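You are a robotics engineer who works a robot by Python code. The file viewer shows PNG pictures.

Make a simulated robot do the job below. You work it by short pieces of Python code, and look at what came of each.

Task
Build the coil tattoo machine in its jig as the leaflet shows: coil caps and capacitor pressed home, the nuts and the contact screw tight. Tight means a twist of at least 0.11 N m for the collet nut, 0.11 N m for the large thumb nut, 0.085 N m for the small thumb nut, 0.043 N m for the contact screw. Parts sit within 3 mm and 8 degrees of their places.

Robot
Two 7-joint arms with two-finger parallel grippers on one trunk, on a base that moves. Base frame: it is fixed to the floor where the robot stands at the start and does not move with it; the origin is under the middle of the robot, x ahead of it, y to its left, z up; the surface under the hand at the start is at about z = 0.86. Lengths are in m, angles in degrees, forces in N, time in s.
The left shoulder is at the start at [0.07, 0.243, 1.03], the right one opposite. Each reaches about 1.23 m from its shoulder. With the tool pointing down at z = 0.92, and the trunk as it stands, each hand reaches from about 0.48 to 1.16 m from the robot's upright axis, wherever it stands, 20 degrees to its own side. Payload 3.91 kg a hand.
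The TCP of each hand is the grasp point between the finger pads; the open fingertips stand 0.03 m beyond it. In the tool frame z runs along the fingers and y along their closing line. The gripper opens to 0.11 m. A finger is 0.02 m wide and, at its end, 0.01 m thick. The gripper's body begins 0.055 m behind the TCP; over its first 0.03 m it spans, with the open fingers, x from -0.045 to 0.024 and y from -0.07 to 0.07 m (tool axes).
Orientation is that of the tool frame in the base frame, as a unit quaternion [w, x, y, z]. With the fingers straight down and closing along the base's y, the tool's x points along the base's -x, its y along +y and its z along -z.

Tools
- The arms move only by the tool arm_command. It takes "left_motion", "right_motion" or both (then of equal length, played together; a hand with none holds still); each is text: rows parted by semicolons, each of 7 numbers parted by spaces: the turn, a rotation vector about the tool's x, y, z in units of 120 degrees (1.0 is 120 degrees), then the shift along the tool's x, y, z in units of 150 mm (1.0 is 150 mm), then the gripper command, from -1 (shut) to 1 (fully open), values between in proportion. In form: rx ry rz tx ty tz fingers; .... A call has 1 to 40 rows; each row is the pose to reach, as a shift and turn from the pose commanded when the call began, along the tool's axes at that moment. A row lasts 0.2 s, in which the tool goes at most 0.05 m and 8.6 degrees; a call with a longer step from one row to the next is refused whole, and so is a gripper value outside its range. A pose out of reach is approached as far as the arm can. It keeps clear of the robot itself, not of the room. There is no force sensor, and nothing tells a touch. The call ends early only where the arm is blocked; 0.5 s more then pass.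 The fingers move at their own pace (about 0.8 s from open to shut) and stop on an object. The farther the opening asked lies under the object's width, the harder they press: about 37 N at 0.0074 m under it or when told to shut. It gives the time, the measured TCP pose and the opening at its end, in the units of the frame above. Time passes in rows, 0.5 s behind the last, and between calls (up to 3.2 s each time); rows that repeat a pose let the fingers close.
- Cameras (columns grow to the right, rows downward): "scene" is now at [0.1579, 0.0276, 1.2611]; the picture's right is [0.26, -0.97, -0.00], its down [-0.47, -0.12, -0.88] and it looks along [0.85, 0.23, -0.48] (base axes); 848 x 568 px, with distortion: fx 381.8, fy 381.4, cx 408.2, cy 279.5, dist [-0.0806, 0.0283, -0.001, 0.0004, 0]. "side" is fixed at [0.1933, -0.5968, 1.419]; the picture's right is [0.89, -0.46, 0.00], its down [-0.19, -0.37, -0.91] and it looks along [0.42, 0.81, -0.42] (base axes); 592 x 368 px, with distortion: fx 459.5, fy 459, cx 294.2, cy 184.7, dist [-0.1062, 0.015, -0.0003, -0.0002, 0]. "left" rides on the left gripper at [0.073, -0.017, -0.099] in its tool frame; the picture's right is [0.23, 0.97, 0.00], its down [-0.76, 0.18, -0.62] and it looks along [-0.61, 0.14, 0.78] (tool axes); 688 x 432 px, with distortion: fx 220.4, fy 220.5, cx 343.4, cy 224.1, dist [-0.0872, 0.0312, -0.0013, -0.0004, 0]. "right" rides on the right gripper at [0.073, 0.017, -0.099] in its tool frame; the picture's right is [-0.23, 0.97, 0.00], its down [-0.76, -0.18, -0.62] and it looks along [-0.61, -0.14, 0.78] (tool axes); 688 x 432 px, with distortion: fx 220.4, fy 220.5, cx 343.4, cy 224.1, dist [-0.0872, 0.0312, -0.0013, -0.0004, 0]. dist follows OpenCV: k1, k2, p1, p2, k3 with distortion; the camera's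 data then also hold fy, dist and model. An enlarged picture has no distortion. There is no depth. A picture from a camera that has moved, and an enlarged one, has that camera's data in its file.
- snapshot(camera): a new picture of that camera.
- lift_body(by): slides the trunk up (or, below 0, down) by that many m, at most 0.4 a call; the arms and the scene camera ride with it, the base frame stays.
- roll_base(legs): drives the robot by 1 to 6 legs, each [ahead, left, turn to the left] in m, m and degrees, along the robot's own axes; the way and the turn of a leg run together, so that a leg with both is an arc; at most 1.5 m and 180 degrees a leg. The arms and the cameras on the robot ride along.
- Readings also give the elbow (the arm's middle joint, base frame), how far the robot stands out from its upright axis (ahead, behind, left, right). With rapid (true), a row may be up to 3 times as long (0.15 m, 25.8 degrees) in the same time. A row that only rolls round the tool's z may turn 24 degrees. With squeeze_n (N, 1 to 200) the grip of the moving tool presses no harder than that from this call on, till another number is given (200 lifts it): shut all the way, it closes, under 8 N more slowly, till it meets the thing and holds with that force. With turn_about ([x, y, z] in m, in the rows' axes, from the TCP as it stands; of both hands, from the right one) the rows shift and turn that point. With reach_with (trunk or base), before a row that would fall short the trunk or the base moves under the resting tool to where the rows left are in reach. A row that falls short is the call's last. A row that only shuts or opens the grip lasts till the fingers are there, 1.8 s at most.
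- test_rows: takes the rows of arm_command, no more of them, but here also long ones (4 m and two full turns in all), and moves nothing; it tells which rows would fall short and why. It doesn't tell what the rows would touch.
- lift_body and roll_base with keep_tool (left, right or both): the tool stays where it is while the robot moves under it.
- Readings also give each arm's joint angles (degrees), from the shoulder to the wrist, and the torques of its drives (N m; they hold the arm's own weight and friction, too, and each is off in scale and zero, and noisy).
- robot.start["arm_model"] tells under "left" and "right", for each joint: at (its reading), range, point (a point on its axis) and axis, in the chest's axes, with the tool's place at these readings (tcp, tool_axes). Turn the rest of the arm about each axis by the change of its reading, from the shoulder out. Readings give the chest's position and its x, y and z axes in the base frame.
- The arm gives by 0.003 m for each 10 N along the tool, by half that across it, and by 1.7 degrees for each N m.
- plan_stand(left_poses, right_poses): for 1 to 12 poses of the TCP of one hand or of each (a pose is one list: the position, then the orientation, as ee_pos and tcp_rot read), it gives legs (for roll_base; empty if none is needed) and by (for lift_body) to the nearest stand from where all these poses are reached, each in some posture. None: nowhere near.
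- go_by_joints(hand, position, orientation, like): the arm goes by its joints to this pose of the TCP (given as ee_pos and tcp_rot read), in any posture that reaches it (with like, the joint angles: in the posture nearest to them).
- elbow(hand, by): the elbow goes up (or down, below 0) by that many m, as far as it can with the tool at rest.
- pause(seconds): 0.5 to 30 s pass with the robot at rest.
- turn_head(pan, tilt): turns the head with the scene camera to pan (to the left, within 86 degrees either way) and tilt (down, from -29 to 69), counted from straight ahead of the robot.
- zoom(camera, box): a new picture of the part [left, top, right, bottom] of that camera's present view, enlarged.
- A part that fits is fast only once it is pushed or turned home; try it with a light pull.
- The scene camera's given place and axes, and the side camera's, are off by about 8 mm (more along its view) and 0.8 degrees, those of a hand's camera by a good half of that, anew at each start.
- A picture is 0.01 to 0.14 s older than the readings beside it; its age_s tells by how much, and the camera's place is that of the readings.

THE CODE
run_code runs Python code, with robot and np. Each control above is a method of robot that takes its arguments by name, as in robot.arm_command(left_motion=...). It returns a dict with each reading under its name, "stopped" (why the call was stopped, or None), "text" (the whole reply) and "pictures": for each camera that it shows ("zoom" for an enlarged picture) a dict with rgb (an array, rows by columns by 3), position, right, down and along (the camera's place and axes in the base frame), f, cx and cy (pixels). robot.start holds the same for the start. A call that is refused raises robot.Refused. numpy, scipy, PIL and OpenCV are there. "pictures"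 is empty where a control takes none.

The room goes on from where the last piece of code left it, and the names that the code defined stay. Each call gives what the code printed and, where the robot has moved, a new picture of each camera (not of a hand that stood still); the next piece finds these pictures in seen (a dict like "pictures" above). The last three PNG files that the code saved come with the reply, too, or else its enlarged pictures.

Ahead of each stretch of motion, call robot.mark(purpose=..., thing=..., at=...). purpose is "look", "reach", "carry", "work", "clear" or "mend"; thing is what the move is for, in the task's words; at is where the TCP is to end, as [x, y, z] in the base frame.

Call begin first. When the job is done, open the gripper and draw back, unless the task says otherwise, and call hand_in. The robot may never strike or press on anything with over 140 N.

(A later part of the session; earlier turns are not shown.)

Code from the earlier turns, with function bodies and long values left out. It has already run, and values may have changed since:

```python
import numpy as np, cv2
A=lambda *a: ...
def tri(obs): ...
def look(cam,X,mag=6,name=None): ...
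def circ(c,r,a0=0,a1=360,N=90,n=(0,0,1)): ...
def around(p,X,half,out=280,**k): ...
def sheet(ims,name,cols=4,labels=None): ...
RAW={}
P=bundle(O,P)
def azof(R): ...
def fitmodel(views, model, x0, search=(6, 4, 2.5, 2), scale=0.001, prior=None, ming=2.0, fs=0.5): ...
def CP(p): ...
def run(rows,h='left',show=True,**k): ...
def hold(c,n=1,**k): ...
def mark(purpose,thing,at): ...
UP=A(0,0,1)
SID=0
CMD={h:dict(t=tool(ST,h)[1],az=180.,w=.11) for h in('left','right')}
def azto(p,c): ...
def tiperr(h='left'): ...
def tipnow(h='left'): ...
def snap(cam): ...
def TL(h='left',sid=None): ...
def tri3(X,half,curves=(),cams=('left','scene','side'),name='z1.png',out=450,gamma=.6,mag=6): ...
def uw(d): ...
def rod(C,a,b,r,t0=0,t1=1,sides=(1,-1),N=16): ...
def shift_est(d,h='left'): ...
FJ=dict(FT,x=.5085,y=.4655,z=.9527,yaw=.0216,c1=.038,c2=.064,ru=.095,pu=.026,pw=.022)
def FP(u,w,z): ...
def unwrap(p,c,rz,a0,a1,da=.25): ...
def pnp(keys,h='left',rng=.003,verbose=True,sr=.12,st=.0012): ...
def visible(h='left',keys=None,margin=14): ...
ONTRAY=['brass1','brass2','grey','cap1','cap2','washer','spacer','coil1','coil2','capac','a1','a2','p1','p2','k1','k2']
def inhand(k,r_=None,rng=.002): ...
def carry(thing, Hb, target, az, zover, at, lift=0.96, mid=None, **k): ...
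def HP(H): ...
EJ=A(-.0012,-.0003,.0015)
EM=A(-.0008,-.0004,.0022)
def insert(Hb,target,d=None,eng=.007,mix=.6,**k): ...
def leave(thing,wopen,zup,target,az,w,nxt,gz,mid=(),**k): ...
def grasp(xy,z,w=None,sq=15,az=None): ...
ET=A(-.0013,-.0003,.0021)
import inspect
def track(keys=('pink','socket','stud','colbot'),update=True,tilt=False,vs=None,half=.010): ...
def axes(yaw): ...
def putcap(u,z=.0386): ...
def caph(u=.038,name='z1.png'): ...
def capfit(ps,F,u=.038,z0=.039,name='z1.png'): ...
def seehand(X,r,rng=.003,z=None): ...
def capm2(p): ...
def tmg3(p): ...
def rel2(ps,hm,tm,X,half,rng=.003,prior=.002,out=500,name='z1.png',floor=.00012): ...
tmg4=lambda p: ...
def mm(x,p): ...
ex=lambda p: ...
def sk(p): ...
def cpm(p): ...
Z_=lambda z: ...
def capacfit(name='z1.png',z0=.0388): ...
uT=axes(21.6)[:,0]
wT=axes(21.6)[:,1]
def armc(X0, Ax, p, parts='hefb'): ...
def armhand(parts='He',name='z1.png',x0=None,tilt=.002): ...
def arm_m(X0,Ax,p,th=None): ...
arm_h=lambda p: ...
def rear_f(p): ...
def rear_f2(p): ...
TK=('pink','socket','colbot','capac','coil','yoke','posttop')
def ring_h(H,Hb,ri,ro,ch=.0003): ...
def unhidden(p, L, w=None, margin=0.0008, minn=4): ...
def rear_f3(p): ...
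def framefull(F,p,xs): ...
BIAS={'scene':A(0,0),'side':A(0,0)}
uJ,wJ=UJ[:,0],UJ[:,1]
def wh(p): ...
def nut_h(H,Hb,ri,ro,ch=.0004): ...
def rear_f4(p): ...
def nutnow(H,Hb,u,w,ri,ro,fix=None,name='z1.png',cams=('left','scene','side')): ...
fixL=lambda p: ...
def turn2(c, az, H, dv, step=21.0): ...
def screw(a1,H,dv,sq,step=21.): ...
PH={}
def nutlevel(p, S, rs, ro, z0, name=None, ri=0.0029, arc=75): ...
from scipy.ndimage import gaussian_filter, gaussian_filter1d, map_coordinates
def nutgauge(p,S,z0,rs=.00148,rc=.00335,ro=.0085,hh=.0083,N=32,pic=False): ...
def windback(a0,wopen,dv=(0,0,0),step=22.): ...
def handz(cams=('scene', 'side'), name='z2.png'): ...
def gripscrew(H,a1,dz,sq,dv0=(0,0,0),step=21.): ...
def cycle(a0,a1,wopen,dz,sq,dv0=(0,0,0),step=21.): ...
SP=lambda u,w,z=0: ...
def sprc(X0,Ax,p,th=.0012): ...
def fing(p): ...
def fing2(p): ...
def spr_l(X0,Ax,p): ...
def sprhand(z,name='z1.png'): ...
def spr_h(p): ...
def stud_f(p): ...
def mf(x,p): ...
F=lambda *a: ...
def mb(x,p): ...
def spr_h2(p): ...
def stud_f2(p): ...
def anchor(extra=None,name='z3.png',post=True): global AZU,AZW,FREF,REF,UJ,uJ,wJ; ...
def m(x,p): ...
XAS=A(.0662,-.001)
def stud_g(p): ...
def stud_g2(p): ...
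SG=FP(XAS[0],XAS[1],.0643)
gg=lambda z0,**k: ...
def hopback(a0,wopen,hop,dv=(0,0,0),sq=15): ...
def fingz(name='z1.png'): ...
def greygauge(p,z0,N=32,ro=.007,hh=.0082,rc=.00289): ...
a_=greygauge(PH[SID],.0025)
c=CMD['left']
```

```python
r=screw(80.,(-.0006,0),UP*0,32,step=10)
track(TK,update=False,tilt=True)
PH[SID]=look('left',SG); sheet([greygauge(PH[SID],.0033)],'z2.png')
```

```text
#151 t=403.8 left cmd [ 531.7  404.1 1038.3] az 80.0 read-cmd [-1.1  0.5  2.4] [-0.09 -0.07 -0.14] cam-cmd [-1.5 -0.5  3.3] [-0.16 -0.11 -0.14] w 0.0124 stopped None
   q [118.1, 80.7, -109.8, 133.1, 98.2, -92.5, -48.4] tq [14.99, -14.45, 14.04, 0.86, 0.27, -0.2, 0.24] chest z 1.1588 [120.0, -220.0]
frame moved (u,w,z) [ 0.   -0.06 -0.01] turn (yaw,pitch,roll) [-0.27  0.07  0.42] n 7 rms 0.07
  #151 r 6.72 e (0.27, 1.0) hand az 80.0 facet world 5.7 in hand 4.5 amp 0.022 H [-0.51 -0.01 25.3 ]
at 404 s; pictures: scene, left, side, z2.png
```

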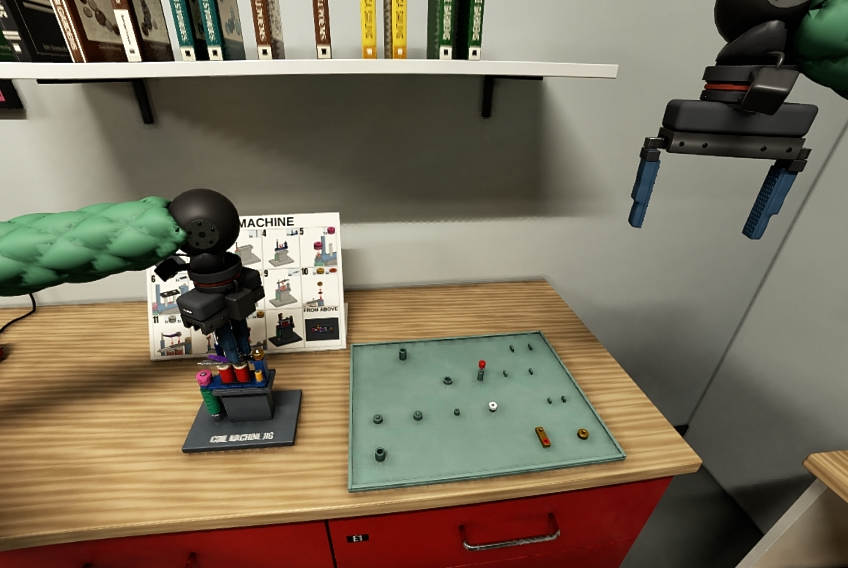

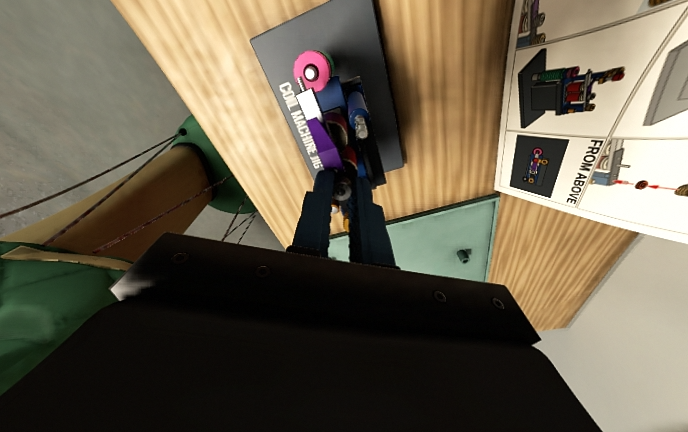

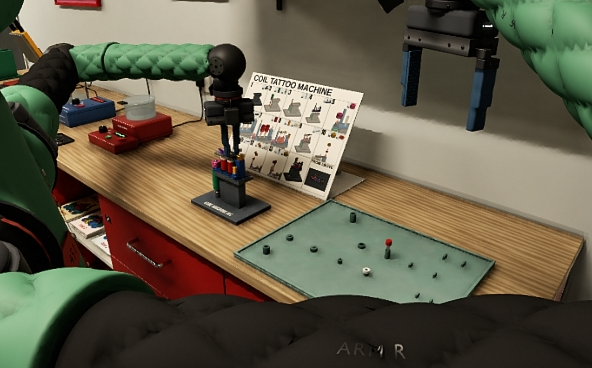

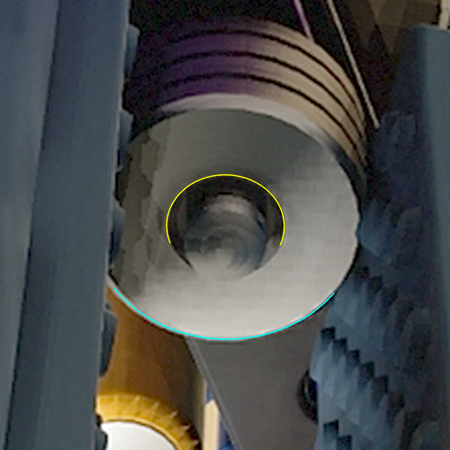

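```python
s1=snap('scene') if False else RAW['scene']; s2=RAW['side']
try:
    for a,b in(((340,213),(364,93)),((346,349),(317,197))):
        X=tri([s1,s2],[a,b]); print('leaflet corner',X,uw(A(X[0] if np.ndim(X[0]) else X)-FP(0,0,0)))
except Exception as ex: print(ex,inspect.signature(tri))
c=CMD['left']; run(hold(dict(c,t=c['t']+UP*.0005),1),show=False)
r=leave('small thumb nut',.019,FJ['z']+.080,P['spacer']+UP*.002,160.,.026,'spacer',P['spacer'][2]-.0043,mid=[FP(.13,-.002,.080)])
print(visible()); pnp([k for k in visible()])
print('tip-spacer',(tipnow()-P['spacer'])*1e3)
tri3(P['spacer']-UP*.003,.016,curves=[circ(P['spacer'],.003),circ(P['spacer'],.0067),circ(P['spacer']-UP*.0055,.0067)])
track(TK)
tri3(FP(.05,0,.055),.055,cams=('scene','side'),out=750,name='z3.png')
```

```text
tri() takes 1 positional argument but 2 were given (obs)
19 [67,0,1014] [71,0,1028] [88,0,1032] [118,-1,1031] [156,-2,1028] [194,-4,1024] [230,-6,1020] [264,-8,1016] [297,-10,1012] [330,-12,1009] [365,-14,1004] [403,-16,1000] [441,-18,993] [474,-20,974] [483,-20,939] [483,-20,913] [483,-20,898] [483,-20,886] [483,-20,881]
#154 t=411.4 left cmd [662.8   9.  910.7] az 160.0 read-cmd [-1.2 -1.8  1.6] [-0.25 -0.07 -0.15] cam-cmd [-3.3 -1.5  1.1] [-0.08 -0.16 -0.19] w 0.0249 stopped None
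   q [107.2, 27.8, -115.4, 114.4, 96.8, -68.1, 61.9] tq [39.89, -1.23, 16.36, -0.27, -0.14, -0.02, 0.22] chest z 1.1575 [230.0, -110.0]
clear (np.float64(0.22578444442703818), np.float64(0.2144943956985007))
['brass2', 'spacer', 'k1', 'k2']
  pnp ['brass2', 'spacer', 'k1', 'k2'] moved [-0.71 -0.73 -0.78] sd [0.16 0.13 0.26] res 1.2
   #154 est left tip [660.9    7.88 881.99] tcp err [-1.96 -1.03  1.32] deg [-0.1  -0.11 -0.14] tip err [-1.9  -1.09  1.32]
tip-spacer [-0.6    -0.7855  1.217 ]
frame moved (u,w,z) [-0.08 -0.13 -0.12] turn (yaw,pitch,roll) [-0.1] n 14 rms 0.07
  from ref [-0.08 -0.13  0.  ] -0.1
at 411 s; pictures: scene, left, side, z1.png, z3.png
```

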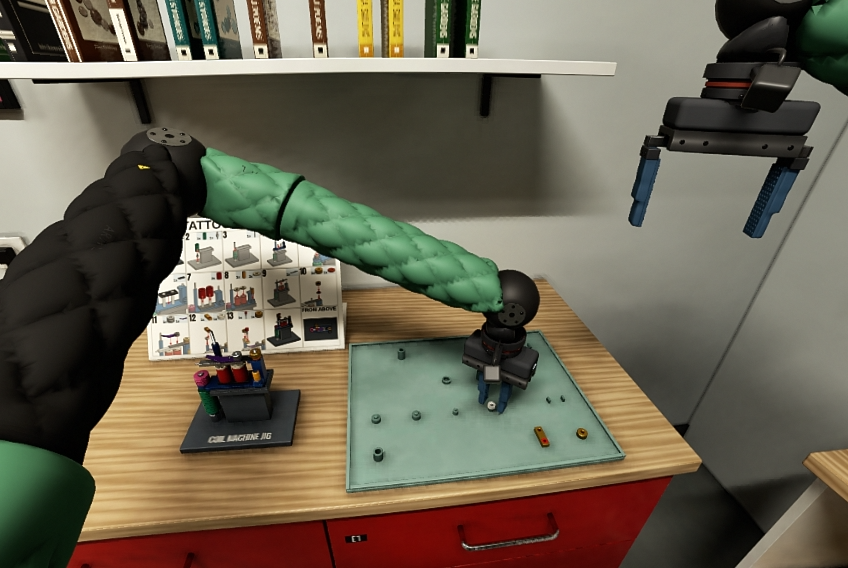

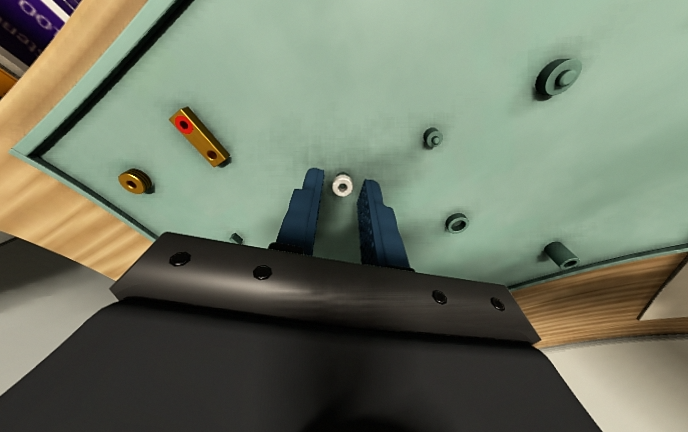

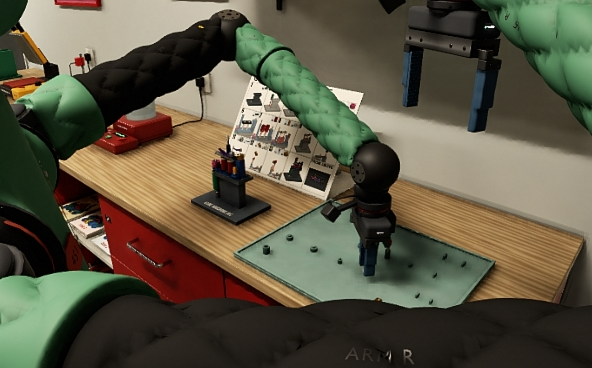

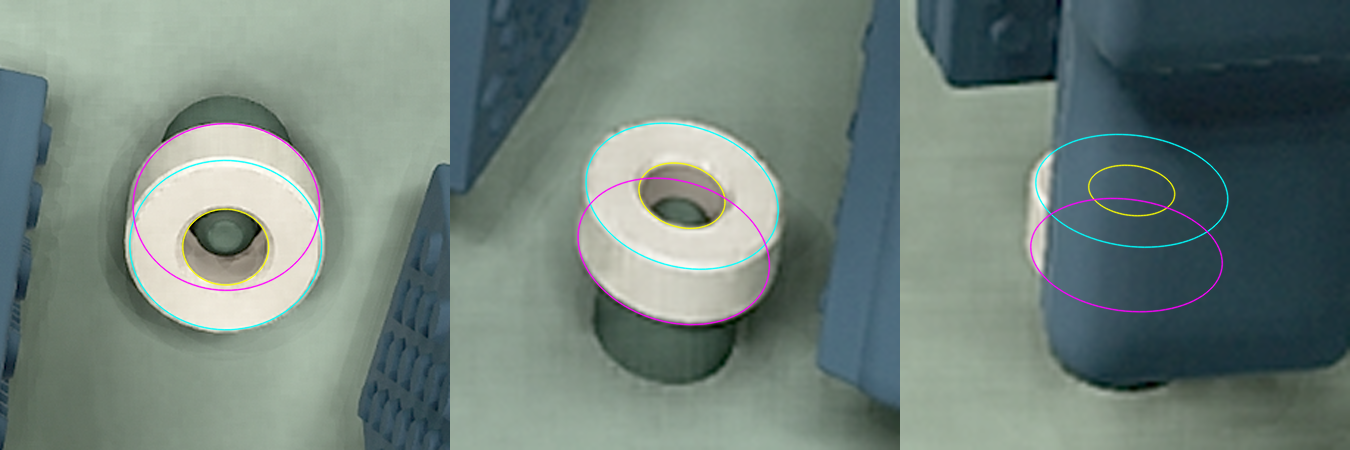

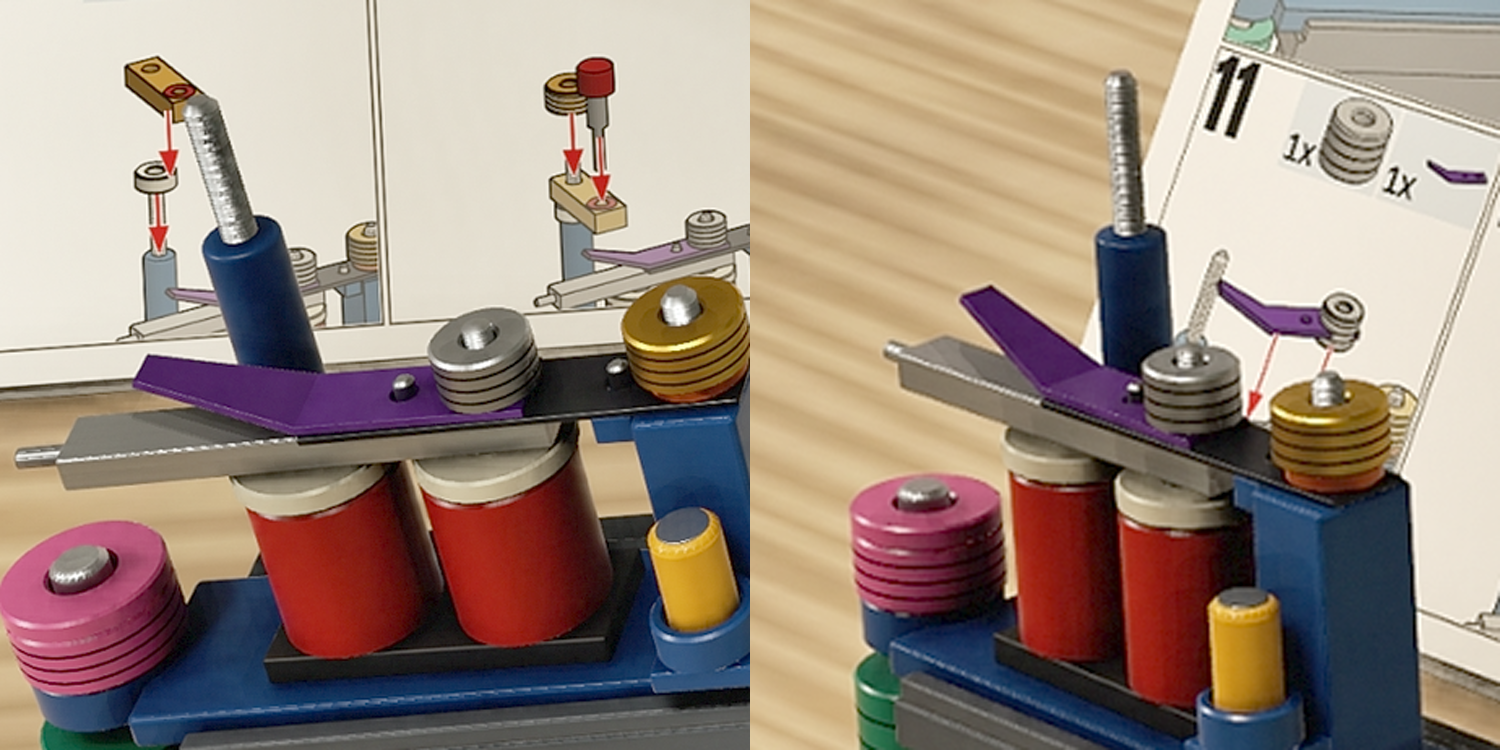

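```python
import inspect
vj=anchor()
print('tip-spacer',((tipnow()-P['spacer'])*1e3).round(2), 'err',(tiperr()*1e3).round(2))
ps=tri3(P['spacer'],.02,curves=[circ(P['spacer'],.0067),circ(P['spacer'],.003),circ(P['spacer']-UP*.0055,.0067)],name='z1.png',out=520)
ims=[around(vj[k],FP(.05,0,.05),.075,750,gamma=.7) for k in vj]; sheet(ims,'z2.png',2)
print(ET,EJ,EM,BIAS)
```

```text
anchor moved [ 0.03 -0.05  0.  ] z 0.0 [507.63 465.64 953.67  21.05] [(0.14, 1.0), (0.22, 1.0)]
tip-spacer [-0.6  -0.79  1.22] err [-1.9  -1.09  1.32]
[-0.0013 -0.0003  0.0021] [-0.0012 -0.0003  0.0015] [-0.0008 -0.0004  0.0022] {'scene': array([0., 0.]), 'side': array([0., 0.])}
at 411 s; pictures: z1.png, z2.png
```

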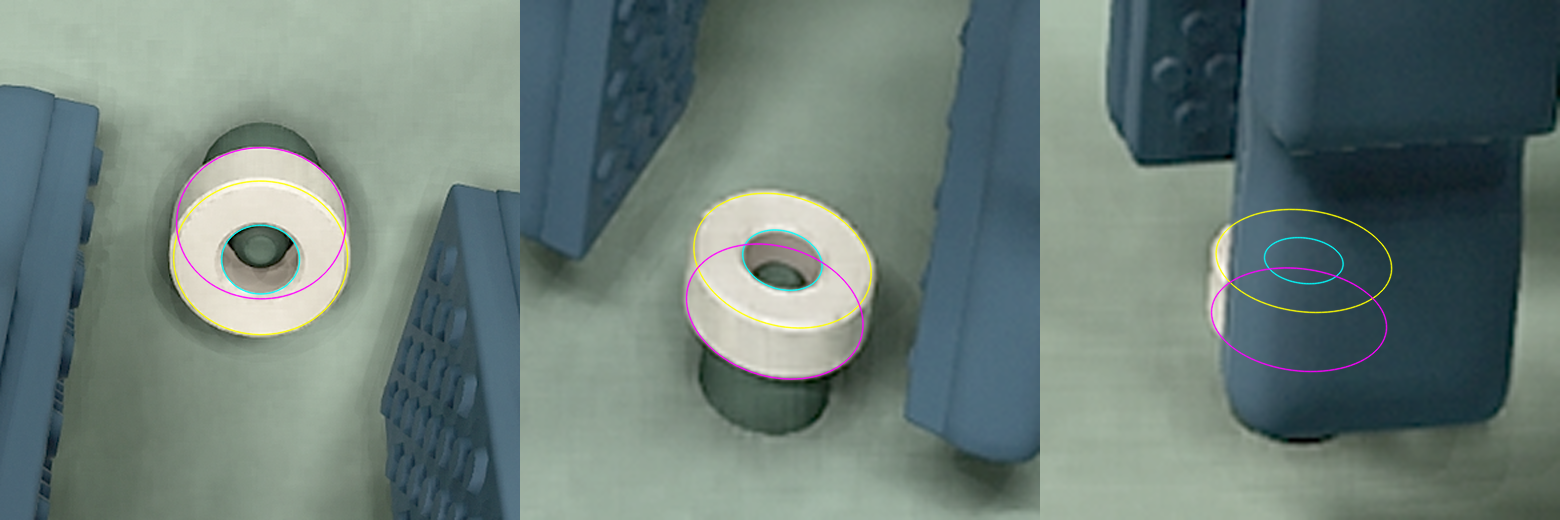

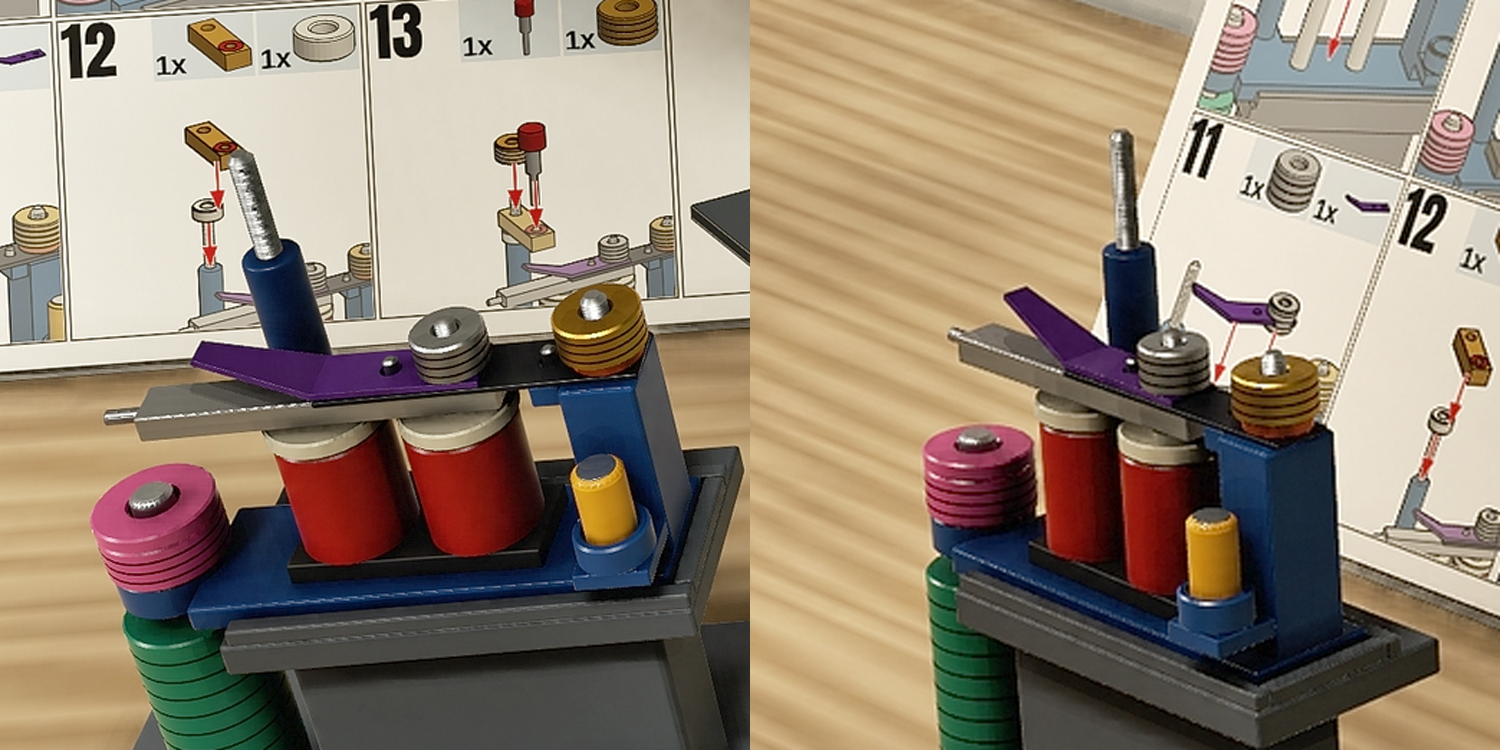

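```python
mark('reach','spacer',A(*P['spacer'][:2],P['spacer'][2]-.0043+.03))
grasp(P['spacer'][:2],P['spacer'][2]-.0043,sq=15)
pnp(visible(keys=['brass2','k1','k2'])) if visible(keys=['brass2','k1','k2']) else None
H=inhand('spacer')
ps=tri3(P['spacer'],.02,curves=[circ(HP(H),.0067),circ(HP(H),.003),circ(HP(H)-UP*.0055,.0067)],name='z1.png',out=520)
```

```text
#155 t=413.3 left cmd [663.4   9.8 905.2] az 160.0 read-cmd [ 0.1 -1.9  2.2] [ 0.13  0.09 -0.04] cam-cmd [ 0.3 -1.1  3.6] [ 0.18 -0.02 -0.2 ] w 0.0133 stopped None
   q [106.8, 27.8, -115.6, 114.0, 96.6, -68.2, 61.7] tq [40.07, -1.31, 16.28, -0.64, -0.13, -0.06, 0.21] chest z 1.1575 [230.0, -110.0]
  pnp ['brass2', 'k1', 'k2'] moved [1.28 0.16 1.02] sd [0.2  0.31 0.47] res 1.2
   #155 est left tip [662.71   8.94 877.49] tcp err [-0.68 -0.88  2.33] deg [ 0.12  0.02 -0.12] tip err [-0.69 -0.81  2.33]
in hand spacer [ 1.25 -0.09 26.72] 2.98 0.09
at 413 s; pictures: scene, left, side, z1.png
```

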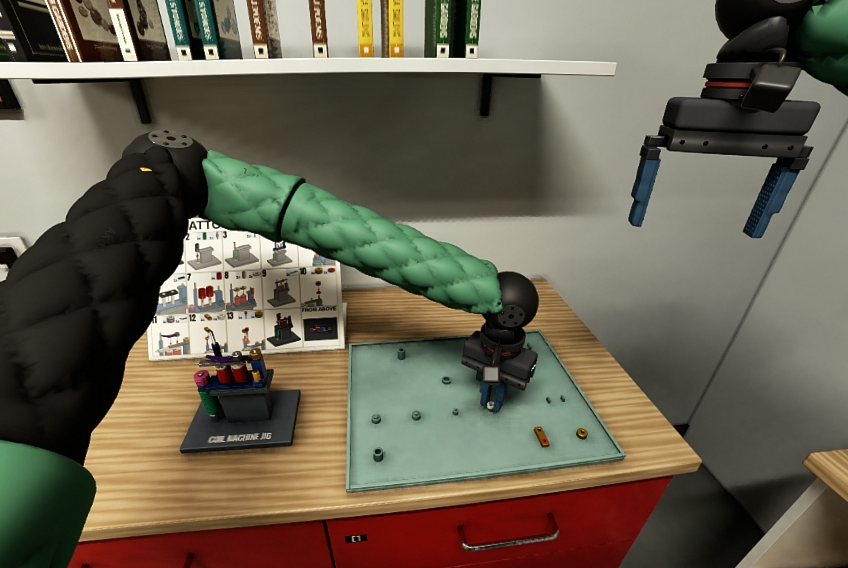

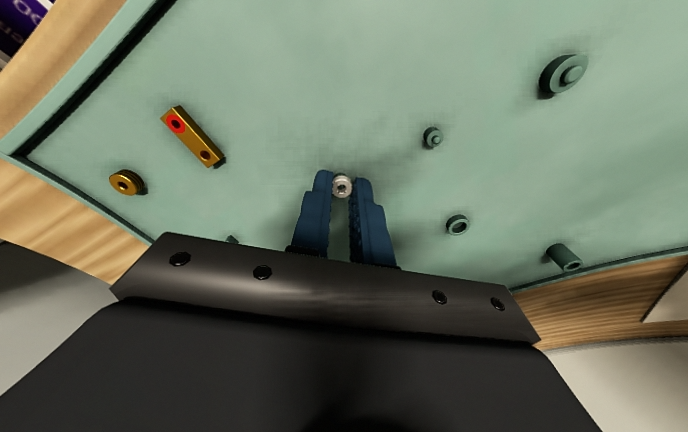

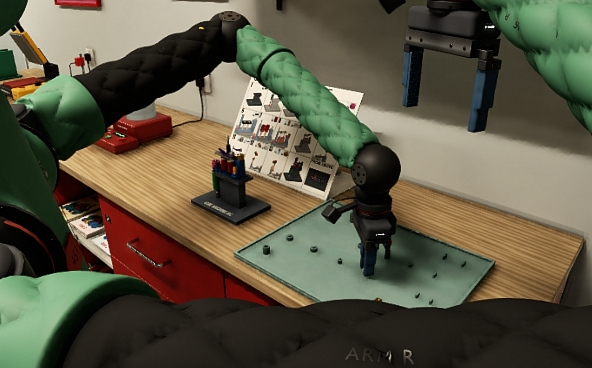

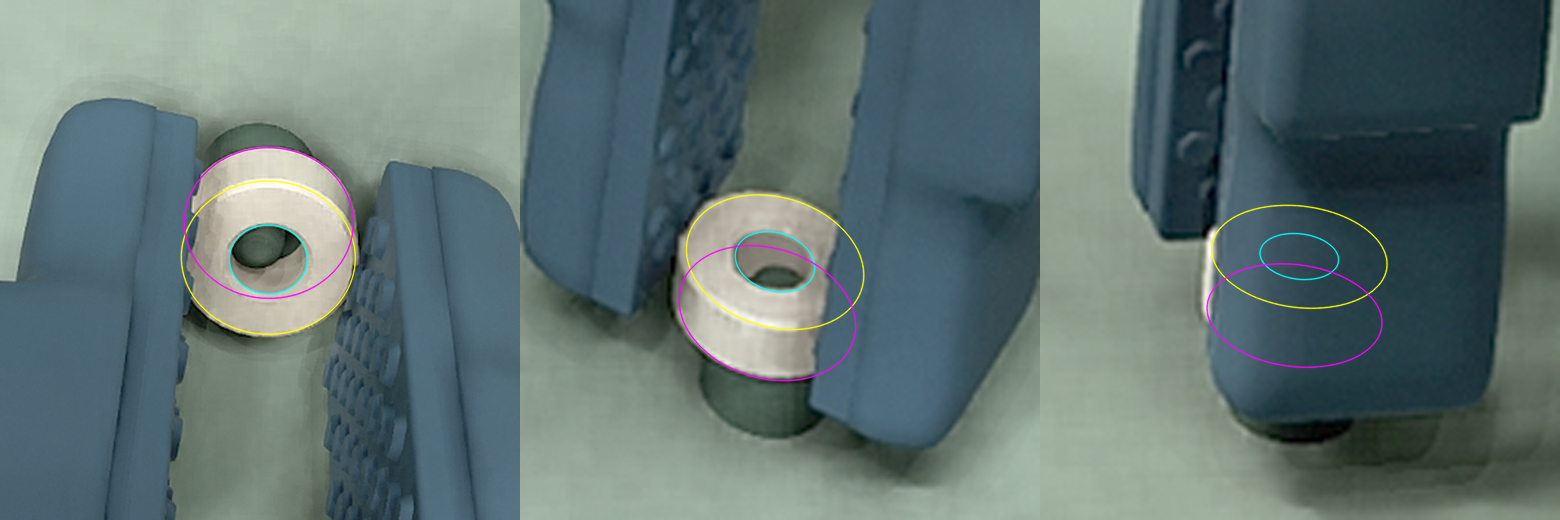

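```python
HS=H.copy(); HSb=H+A(0,0,.0055); ONTRAY.remove('spacer')
carry('spacer',HSb,FP(.026,.022,.094),235,.102,FP(.026,.022,.0653),lift=.97)
ST_=FP(.026,.022,.0905)
def studm(p,z0=.070,z1=.086):
    return unhidden(p,rod(CP(p),FP(.026,.022,z0),FP(.026,.022,z1),.00245,N=14)+rod(CP(p),FP(.026,.022,.058),FP(.026,.022,.064),.0055,N=10))
ps=tri3(FP(.026,.022,.088),.022,curves=lambda p: ring_h(HS,HSb,.003,.0067)(p)+studm(p)+[circ(ST_,.00148)],name='z2.png',out=520)
```

```text
20 [482,-18,881] [482,-18,891] [482,-18,911] [479,-18,942] [453,-15,969] [417,-10,984] [383,-6,994] [351,-2,1002] [320,2,1010] [289,6,1018] [257,9,1027] [222,14,1036] [185,18,1045] [147,22,1053] [108,24,1057] [75,24,1057] [53,24,1057] [41,24,1056] [30,24,1052] [26,24,1048]
#156 t=418.4 left cmd [ 539.3  450.7 1078.4] az 235.0 read-cmd [-1.6 -0.5  1.1] [ 0.15  0.21 -0.23] cam-cmd [-0.8 -1.5  0.9] [ 0.2   0.01 -0.27] w 0.0133 stopped None
   q [135.5, 82.6, -123.2, 129.0, 101.3, -95.9, 100.2] tq [15.04, -24.12, 15.88, -1.42, 0.02, -0.04, 0.19] chest z 1.1591 [270.0, -70.0]
at 418 s; pictures: scene, left, side, z2.png
```

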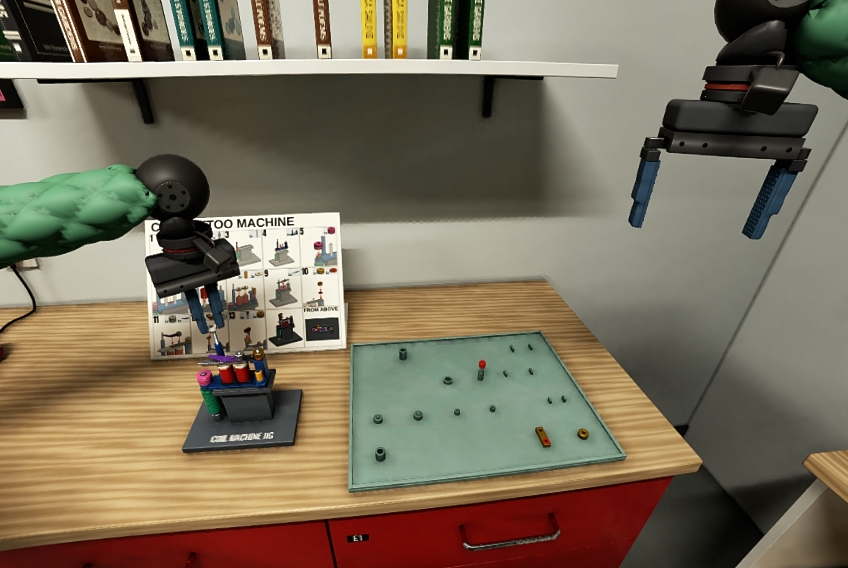

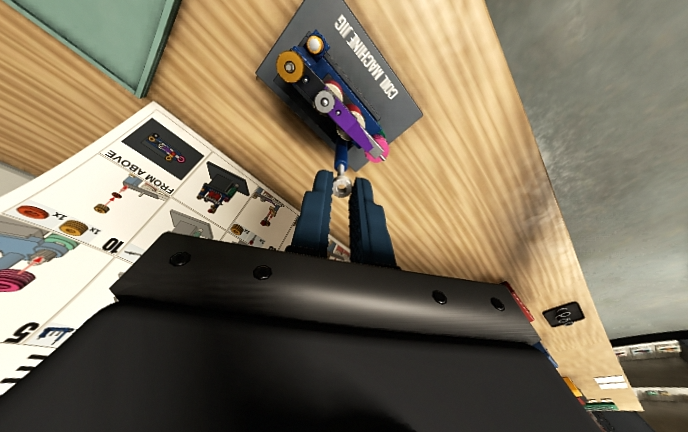

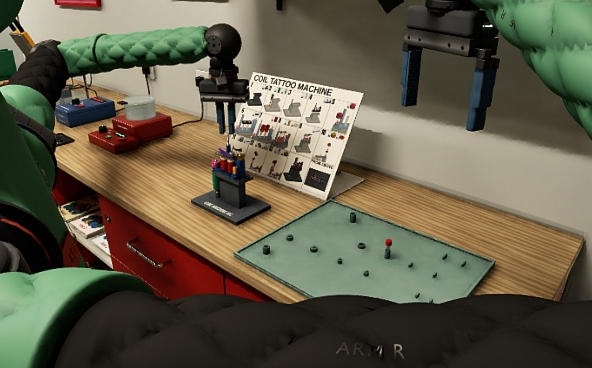

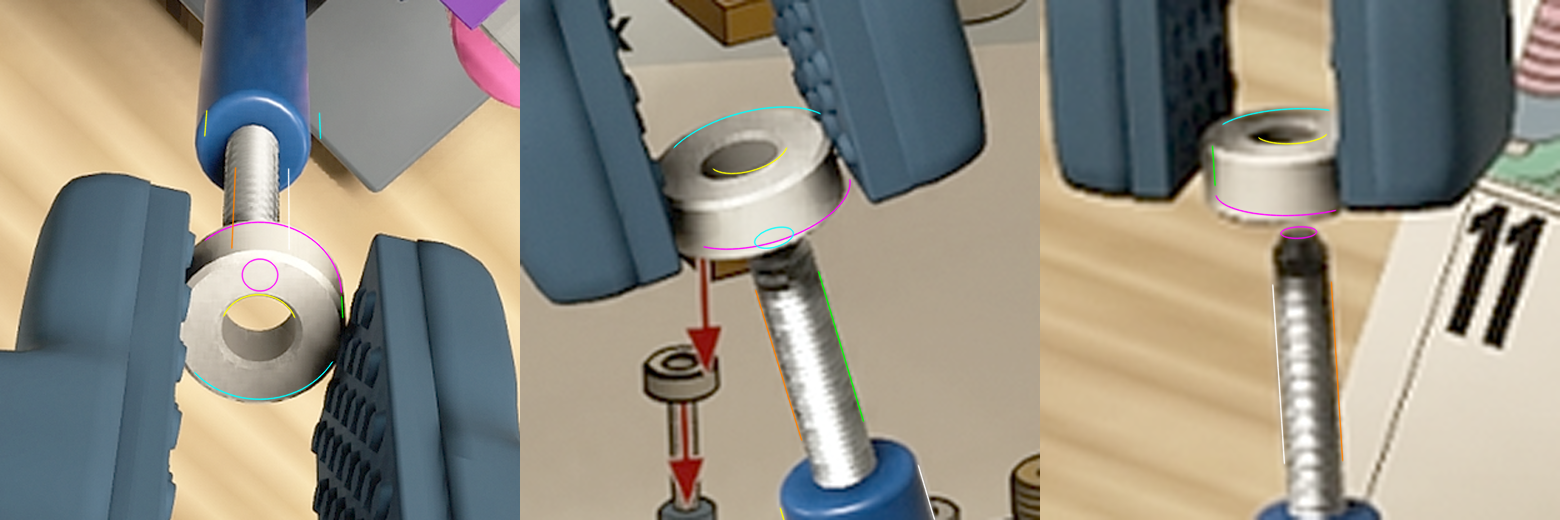

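```python
def postm(p,z0=.070,z1=.086,top=True):
    T=FP(.026,.022,.0653); az=azto(p,T)
    L=rod(CP(p),FP(.026,.022,z0),FP(.026,.022,z1),.00245,N=14)+rod(CP(p),FP(.026,.022,.058),FP(.026,.022,.064),.0055,N=10)
    if top: L+=[circ(T-UP*.0003,.0054,az+95,az+135,10),circ(T-UP*.0003,.0054,az-135,az-95,10)]
    if p['cam']=='left': L=L[2:]+rod(CP(p),FP(.026,.022,.067),FP(.026,.022,.075),.00245,N=14)
    return unhidden(p,L)
vs={k:look(k,FP(.026,.022,.08),mag=6 if k!='left' else 4) for k in('left','scene','side')}
d=rel2(vs,ring_h(HS,HSb,.003,.0067),postm,FP(.026,.022,.08),.024,rng=.002,out=520)
print('spacer bottom - stud top',uw(HP(HSb)+d-ST_))
```

```text
left held [ 0.2  -0.11] rms 0.43 inl 0.60 fixed [-0.92 -0.11] rms 0.24 inl 0.81 resid [0.16 0.07]
   scene held [-0.46  0.44] rms 0.48 inl 0.52 fixed [0.1  0.16] rms 0.25 inl 0.81 resid [ 0.21 -0.06]
   side held [-0.92  0.14] rms 0.32 inl 0.71 fixed [0.01 0.15] rms 0.26 inl 0.79 resid [0.05 0.05]
   rel [-0.52 -0.83  0.16] sd [0.18 0.19 0.2 ]
spacer bottom - stud top [-0.52 -0.83  3.66]
at 418 s; pictures: z1.png
```

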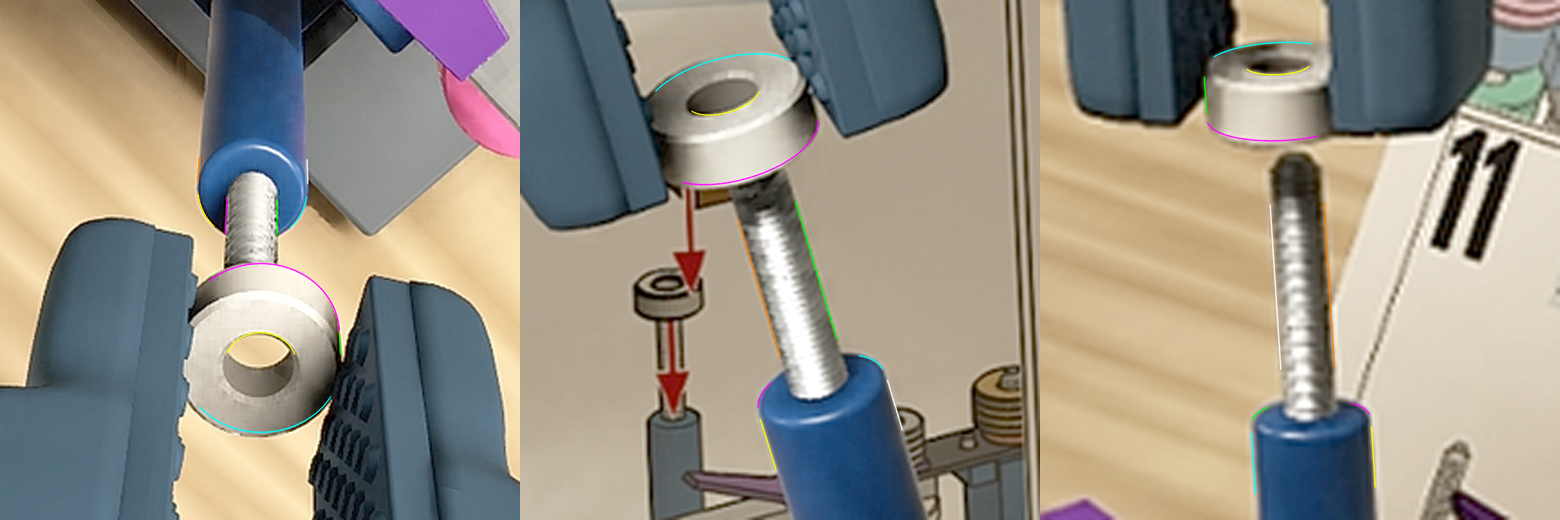

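```python
mark('carry','spacer',FP(.026,.022,.0653+.0322))
insert(HSb,FP(.026,.022,.0656),d=d,eng=.008,v=.045)
def spfix(p):
    L=rod(CP(p),FP(.026,.022,.076),FP(.026,.022,.087),.00245,N=14)+rod(CP(p),FP(.026,.022,.056),FP(.026,.022,.063),.0055,N=10)+[circ(ST_,.00148,N=20)]
    return unhidden(p,L)
vs={k:look(k,FP(.026,.022,.075),mag=6 if k!='left' else 4) for k in('left','scene','side')}
d=rel2(vs,ring_h(HS,HSb,.003,.0067),spfix,FP(.026,.022,.075),.024,rng=.002,out=520)
print('spacer bottom - post top',uw(HP(HSb)+d-FP(.026,.022,.0653)))
```

```text
#157 t=420.8 left cmd [ 539.5  450.6 1049.5] az 235.0 read-cmd [-1.8 -1.2  2.3] [ 0.1   0.05 -0.23] cam-cmd [-1.9 -1.1  1.8] [ 0.22  0.12 -0.19] w 0.0133 stopped None
   q [132.8, 83.1, -123.8, 129.7, 98.9, -93.8, 100.2] tq [14.95, -22.95, 15.66, -0.44, -0.08, -0.05, 0.16] chest z 1.1591 [270.0, -70.0]
   left held [ 0.18 -0.13] rms 0.37 inl 0.67 fixed [-0.23  0.11] rms 0.29 inl 0.79 resid [0.01 0.03]
   scene held [0.08 0.07] rms 0.47 inl 0.53 fixed [0.14 0.08] rms 0.25 inl 0.80 resid [ 0.11 -0.05]
   side held [-0.46  0.15] rms 0.37 inl 0.65 fixed [0.12 0.31] rms 0.23 inl 0.82 resid [-0.13  0.05]
   rel [ 0.14 -0.68  0.44] sd [0.17 0.19 0.21]
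spacer bottom - post top [ 0.14 -0.68  0.74]
at 421 s; pictures: scene, left, side, z1.png
```

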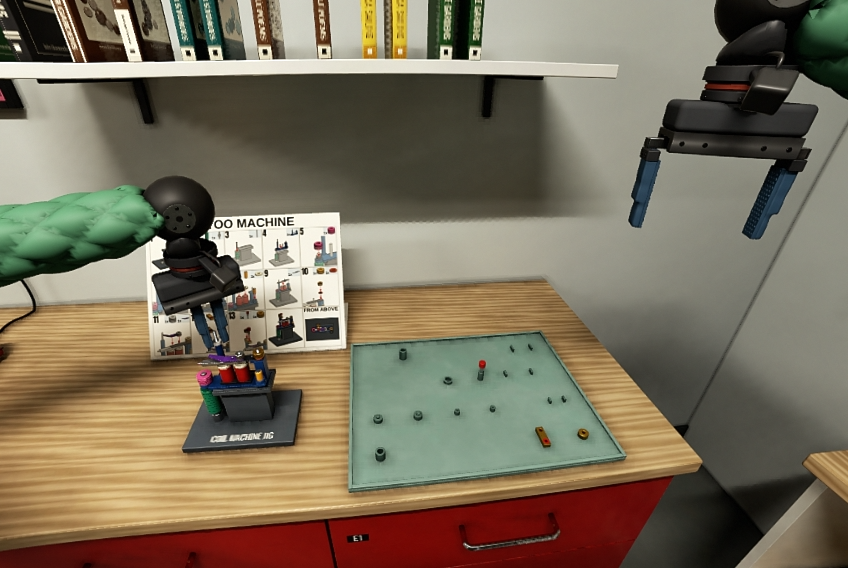

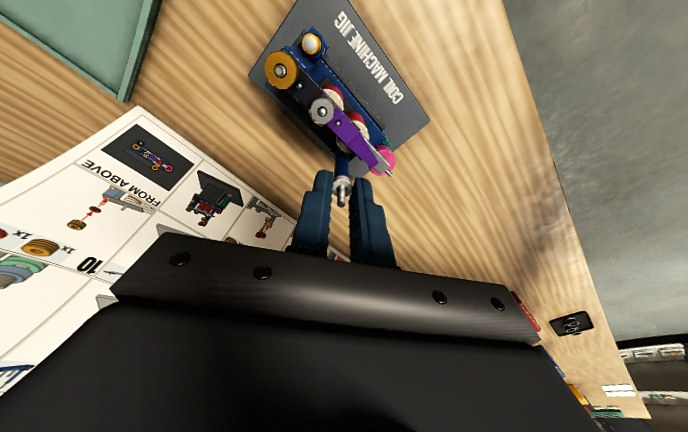

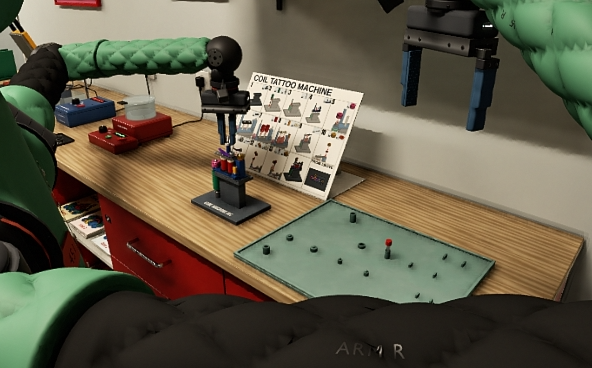

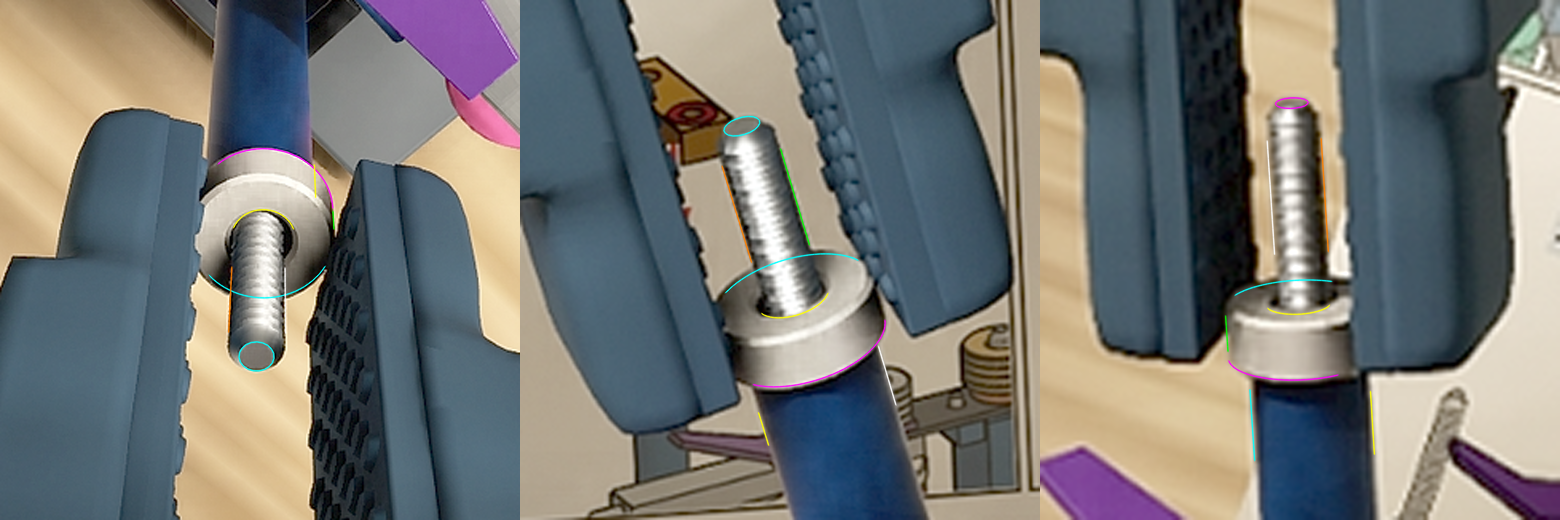

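```python
shift_est(d)
ax_=(P['k2']-P['k1']); ax_[2]=0; L12=np.linalg.norm(ax_); ax_/=L12; AZK=np.degrees(np.arctan2(ax_[1],ax_[0]))%360; print(L12,AZK)
GK=P['k1']+ax_*.005
leave('spacer',.023,FJ['z']+.103,A(GK[0],GK[1],.8765),AZK,.024,'contact arm',.8697,mid=[FP(.14,.015,.103)])
pnp(visible()); print('tip-GK',((tipnow()-GK)@np.c_[uT,wT,UP]*1e3).round(2))
ps=tri3(GK,.028,curves=[circ(P['k1'],.0031),circ(P['k2'],.0024)],name='z1.png',out=520)
```

```text
0.02187795224894518 201.734935734614
22 [26,25,1025] [26,25,1040] [36,24,1053] [64,22,1054] [102,20,1054] [140,15,1052] [178,7,1047] [215,-1,1042] [252,-10,1035] [289,-19,1029] [326,-29,1023] [363,-38,1016] [399,-47,1010] [436,-56,1004] [473,-65,997] [510,-74,988] [541,-82,967] [548,-83,932] [548,-83,907] [548,-83,892] [548,-83,880] [548,-83,874]
#159 t=427.1 left cmd [626.2 -75.4 904.4] az 201.7 read-cmd [-2.  -1.1  0.8] [-0.04  0.23  0.05] cam-cmd [-1.5 -0.9  0.2] [ 0.12  0.07 -0.  ] w 0.0233 stopped None
   q [107.7, 18.6, -115.3, 113.7, 98.1, -65.8, 111.4] tq [40.38, 0.87, 16.28, -0.57, -0.08, -0.01, 0.21] chest z 1.1557 [280.0, -60.0]
clear (np.float64(0.24688959377120012), np.float64(0.256394922713989))
  pnp ['brass2', 'k1', 'k2'] moved [-0.63 -0.26 -1.45] sd [0.16 0.11 0.28] res 0.6
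   #159 est left tip [624.28 -75.97 875.05] tcp err [-1.88 -0.56  0.65] deg [0.01 0.15 0.07] tip err [-1.95 -0.55  0.65]
tip-GK [-0.01 -0.7  -0.03]
at 427 s; pictures: scene, left, side, z1.png
```

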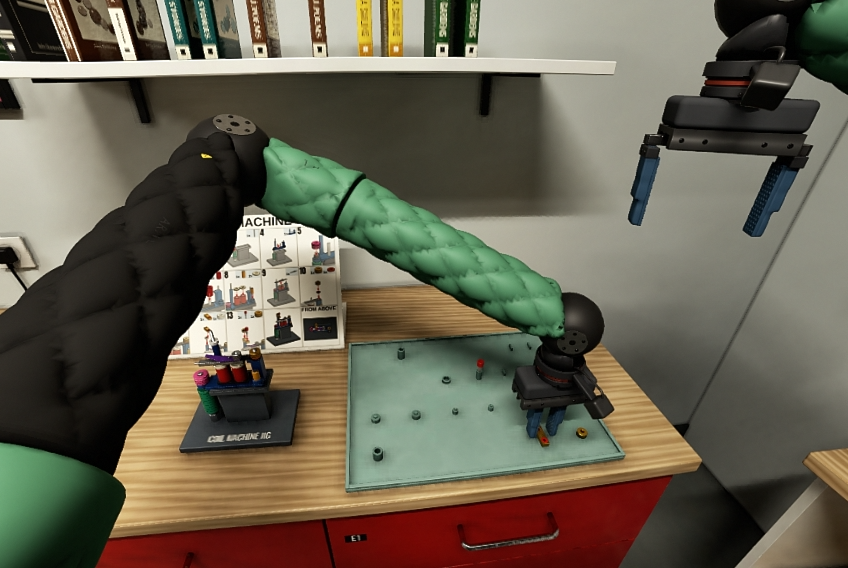

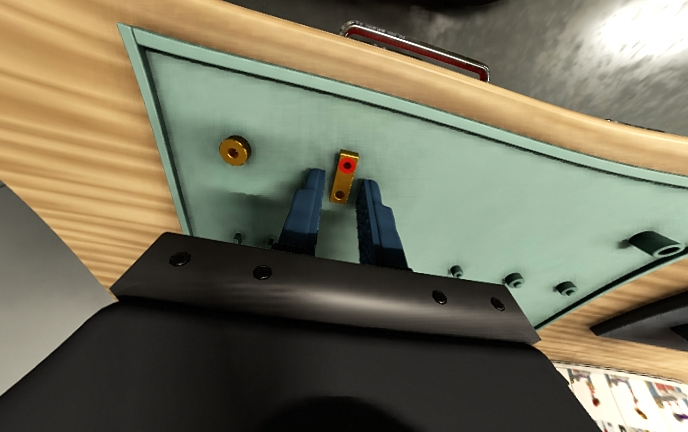

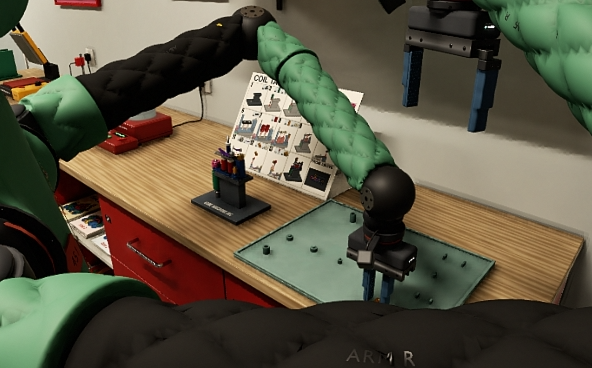

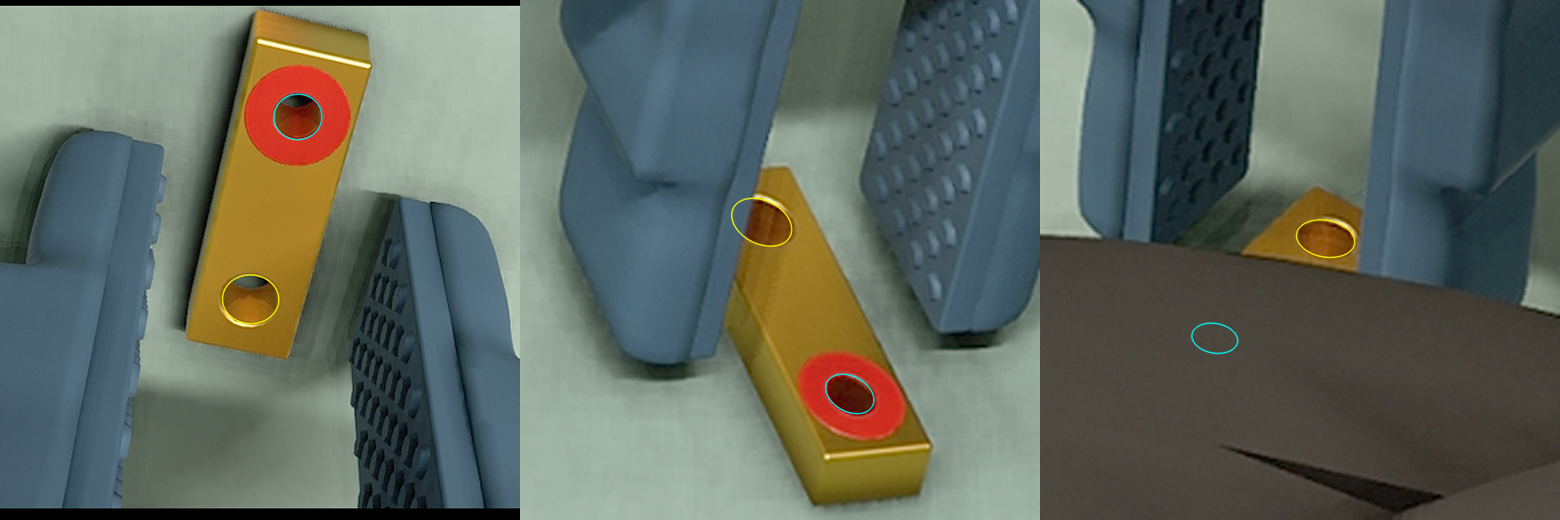

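```python
grasp(GK[:2],.8697,sq=15)
pnp(visible(keys=['brass2']))
H1=inhand('k1'); H2=inhand('k2')
ps=tri3(GK,.028,curves=[circ(HP(H1),.0031),circ(HP(H2),.0024)],name='z1.png',out=520)
vs={k:look(k,FP(.026,.022,.075),mag=6) for k in('scene','side')}
T=FP(.026,.022,.0708)
sheet([around(p,FP(.026,.022,.075),.022,600,gamma=.6,curves=[circ(T,.0067),circ(T-UP*.0055,.0067),circ(ST_,.00148)]) for p in vs.values()],'z2.png',2)
```

```text
#160 t=429.2 left cmd [626.9 -75.2 899. ] az 201.7 read-cmd [-1.  -0.2  2.1] [ 0.07  0.25 -0.06] cam-cmd [-0.2 -1.2  1.2] [ 0.22  0.29 -0.04] w 0.0113 stopped None
   q [107.3, 18.4, -115.5, 113.3, 98.0, -65.8, 111.2] tq [40.73, 1.01, 16.39, -0.64, -0.13, -0.13, 0.17] chest z 1.1557 [280.0, -60.0]
  pnp ['brass2'] moved [ 0.61 -0.51  0.65] sd [0.49 0.21 0.75] res 0.1
   #160 est left tip [625.48 -76.16 870.35] tcp err [-1.26 -1.06  1.3 ] deg [ 0.15  0.28 -0.07] tip err [-1.41 -0.99  1.3 ]
in hand k1 [-5.58  0.05 25.25] 3.17 0.2
in hand k2 [16.74  0.17 25.11] 2.47 0.18
at 429 s; pictures: scene, left, side, z1.png, z2.png
```

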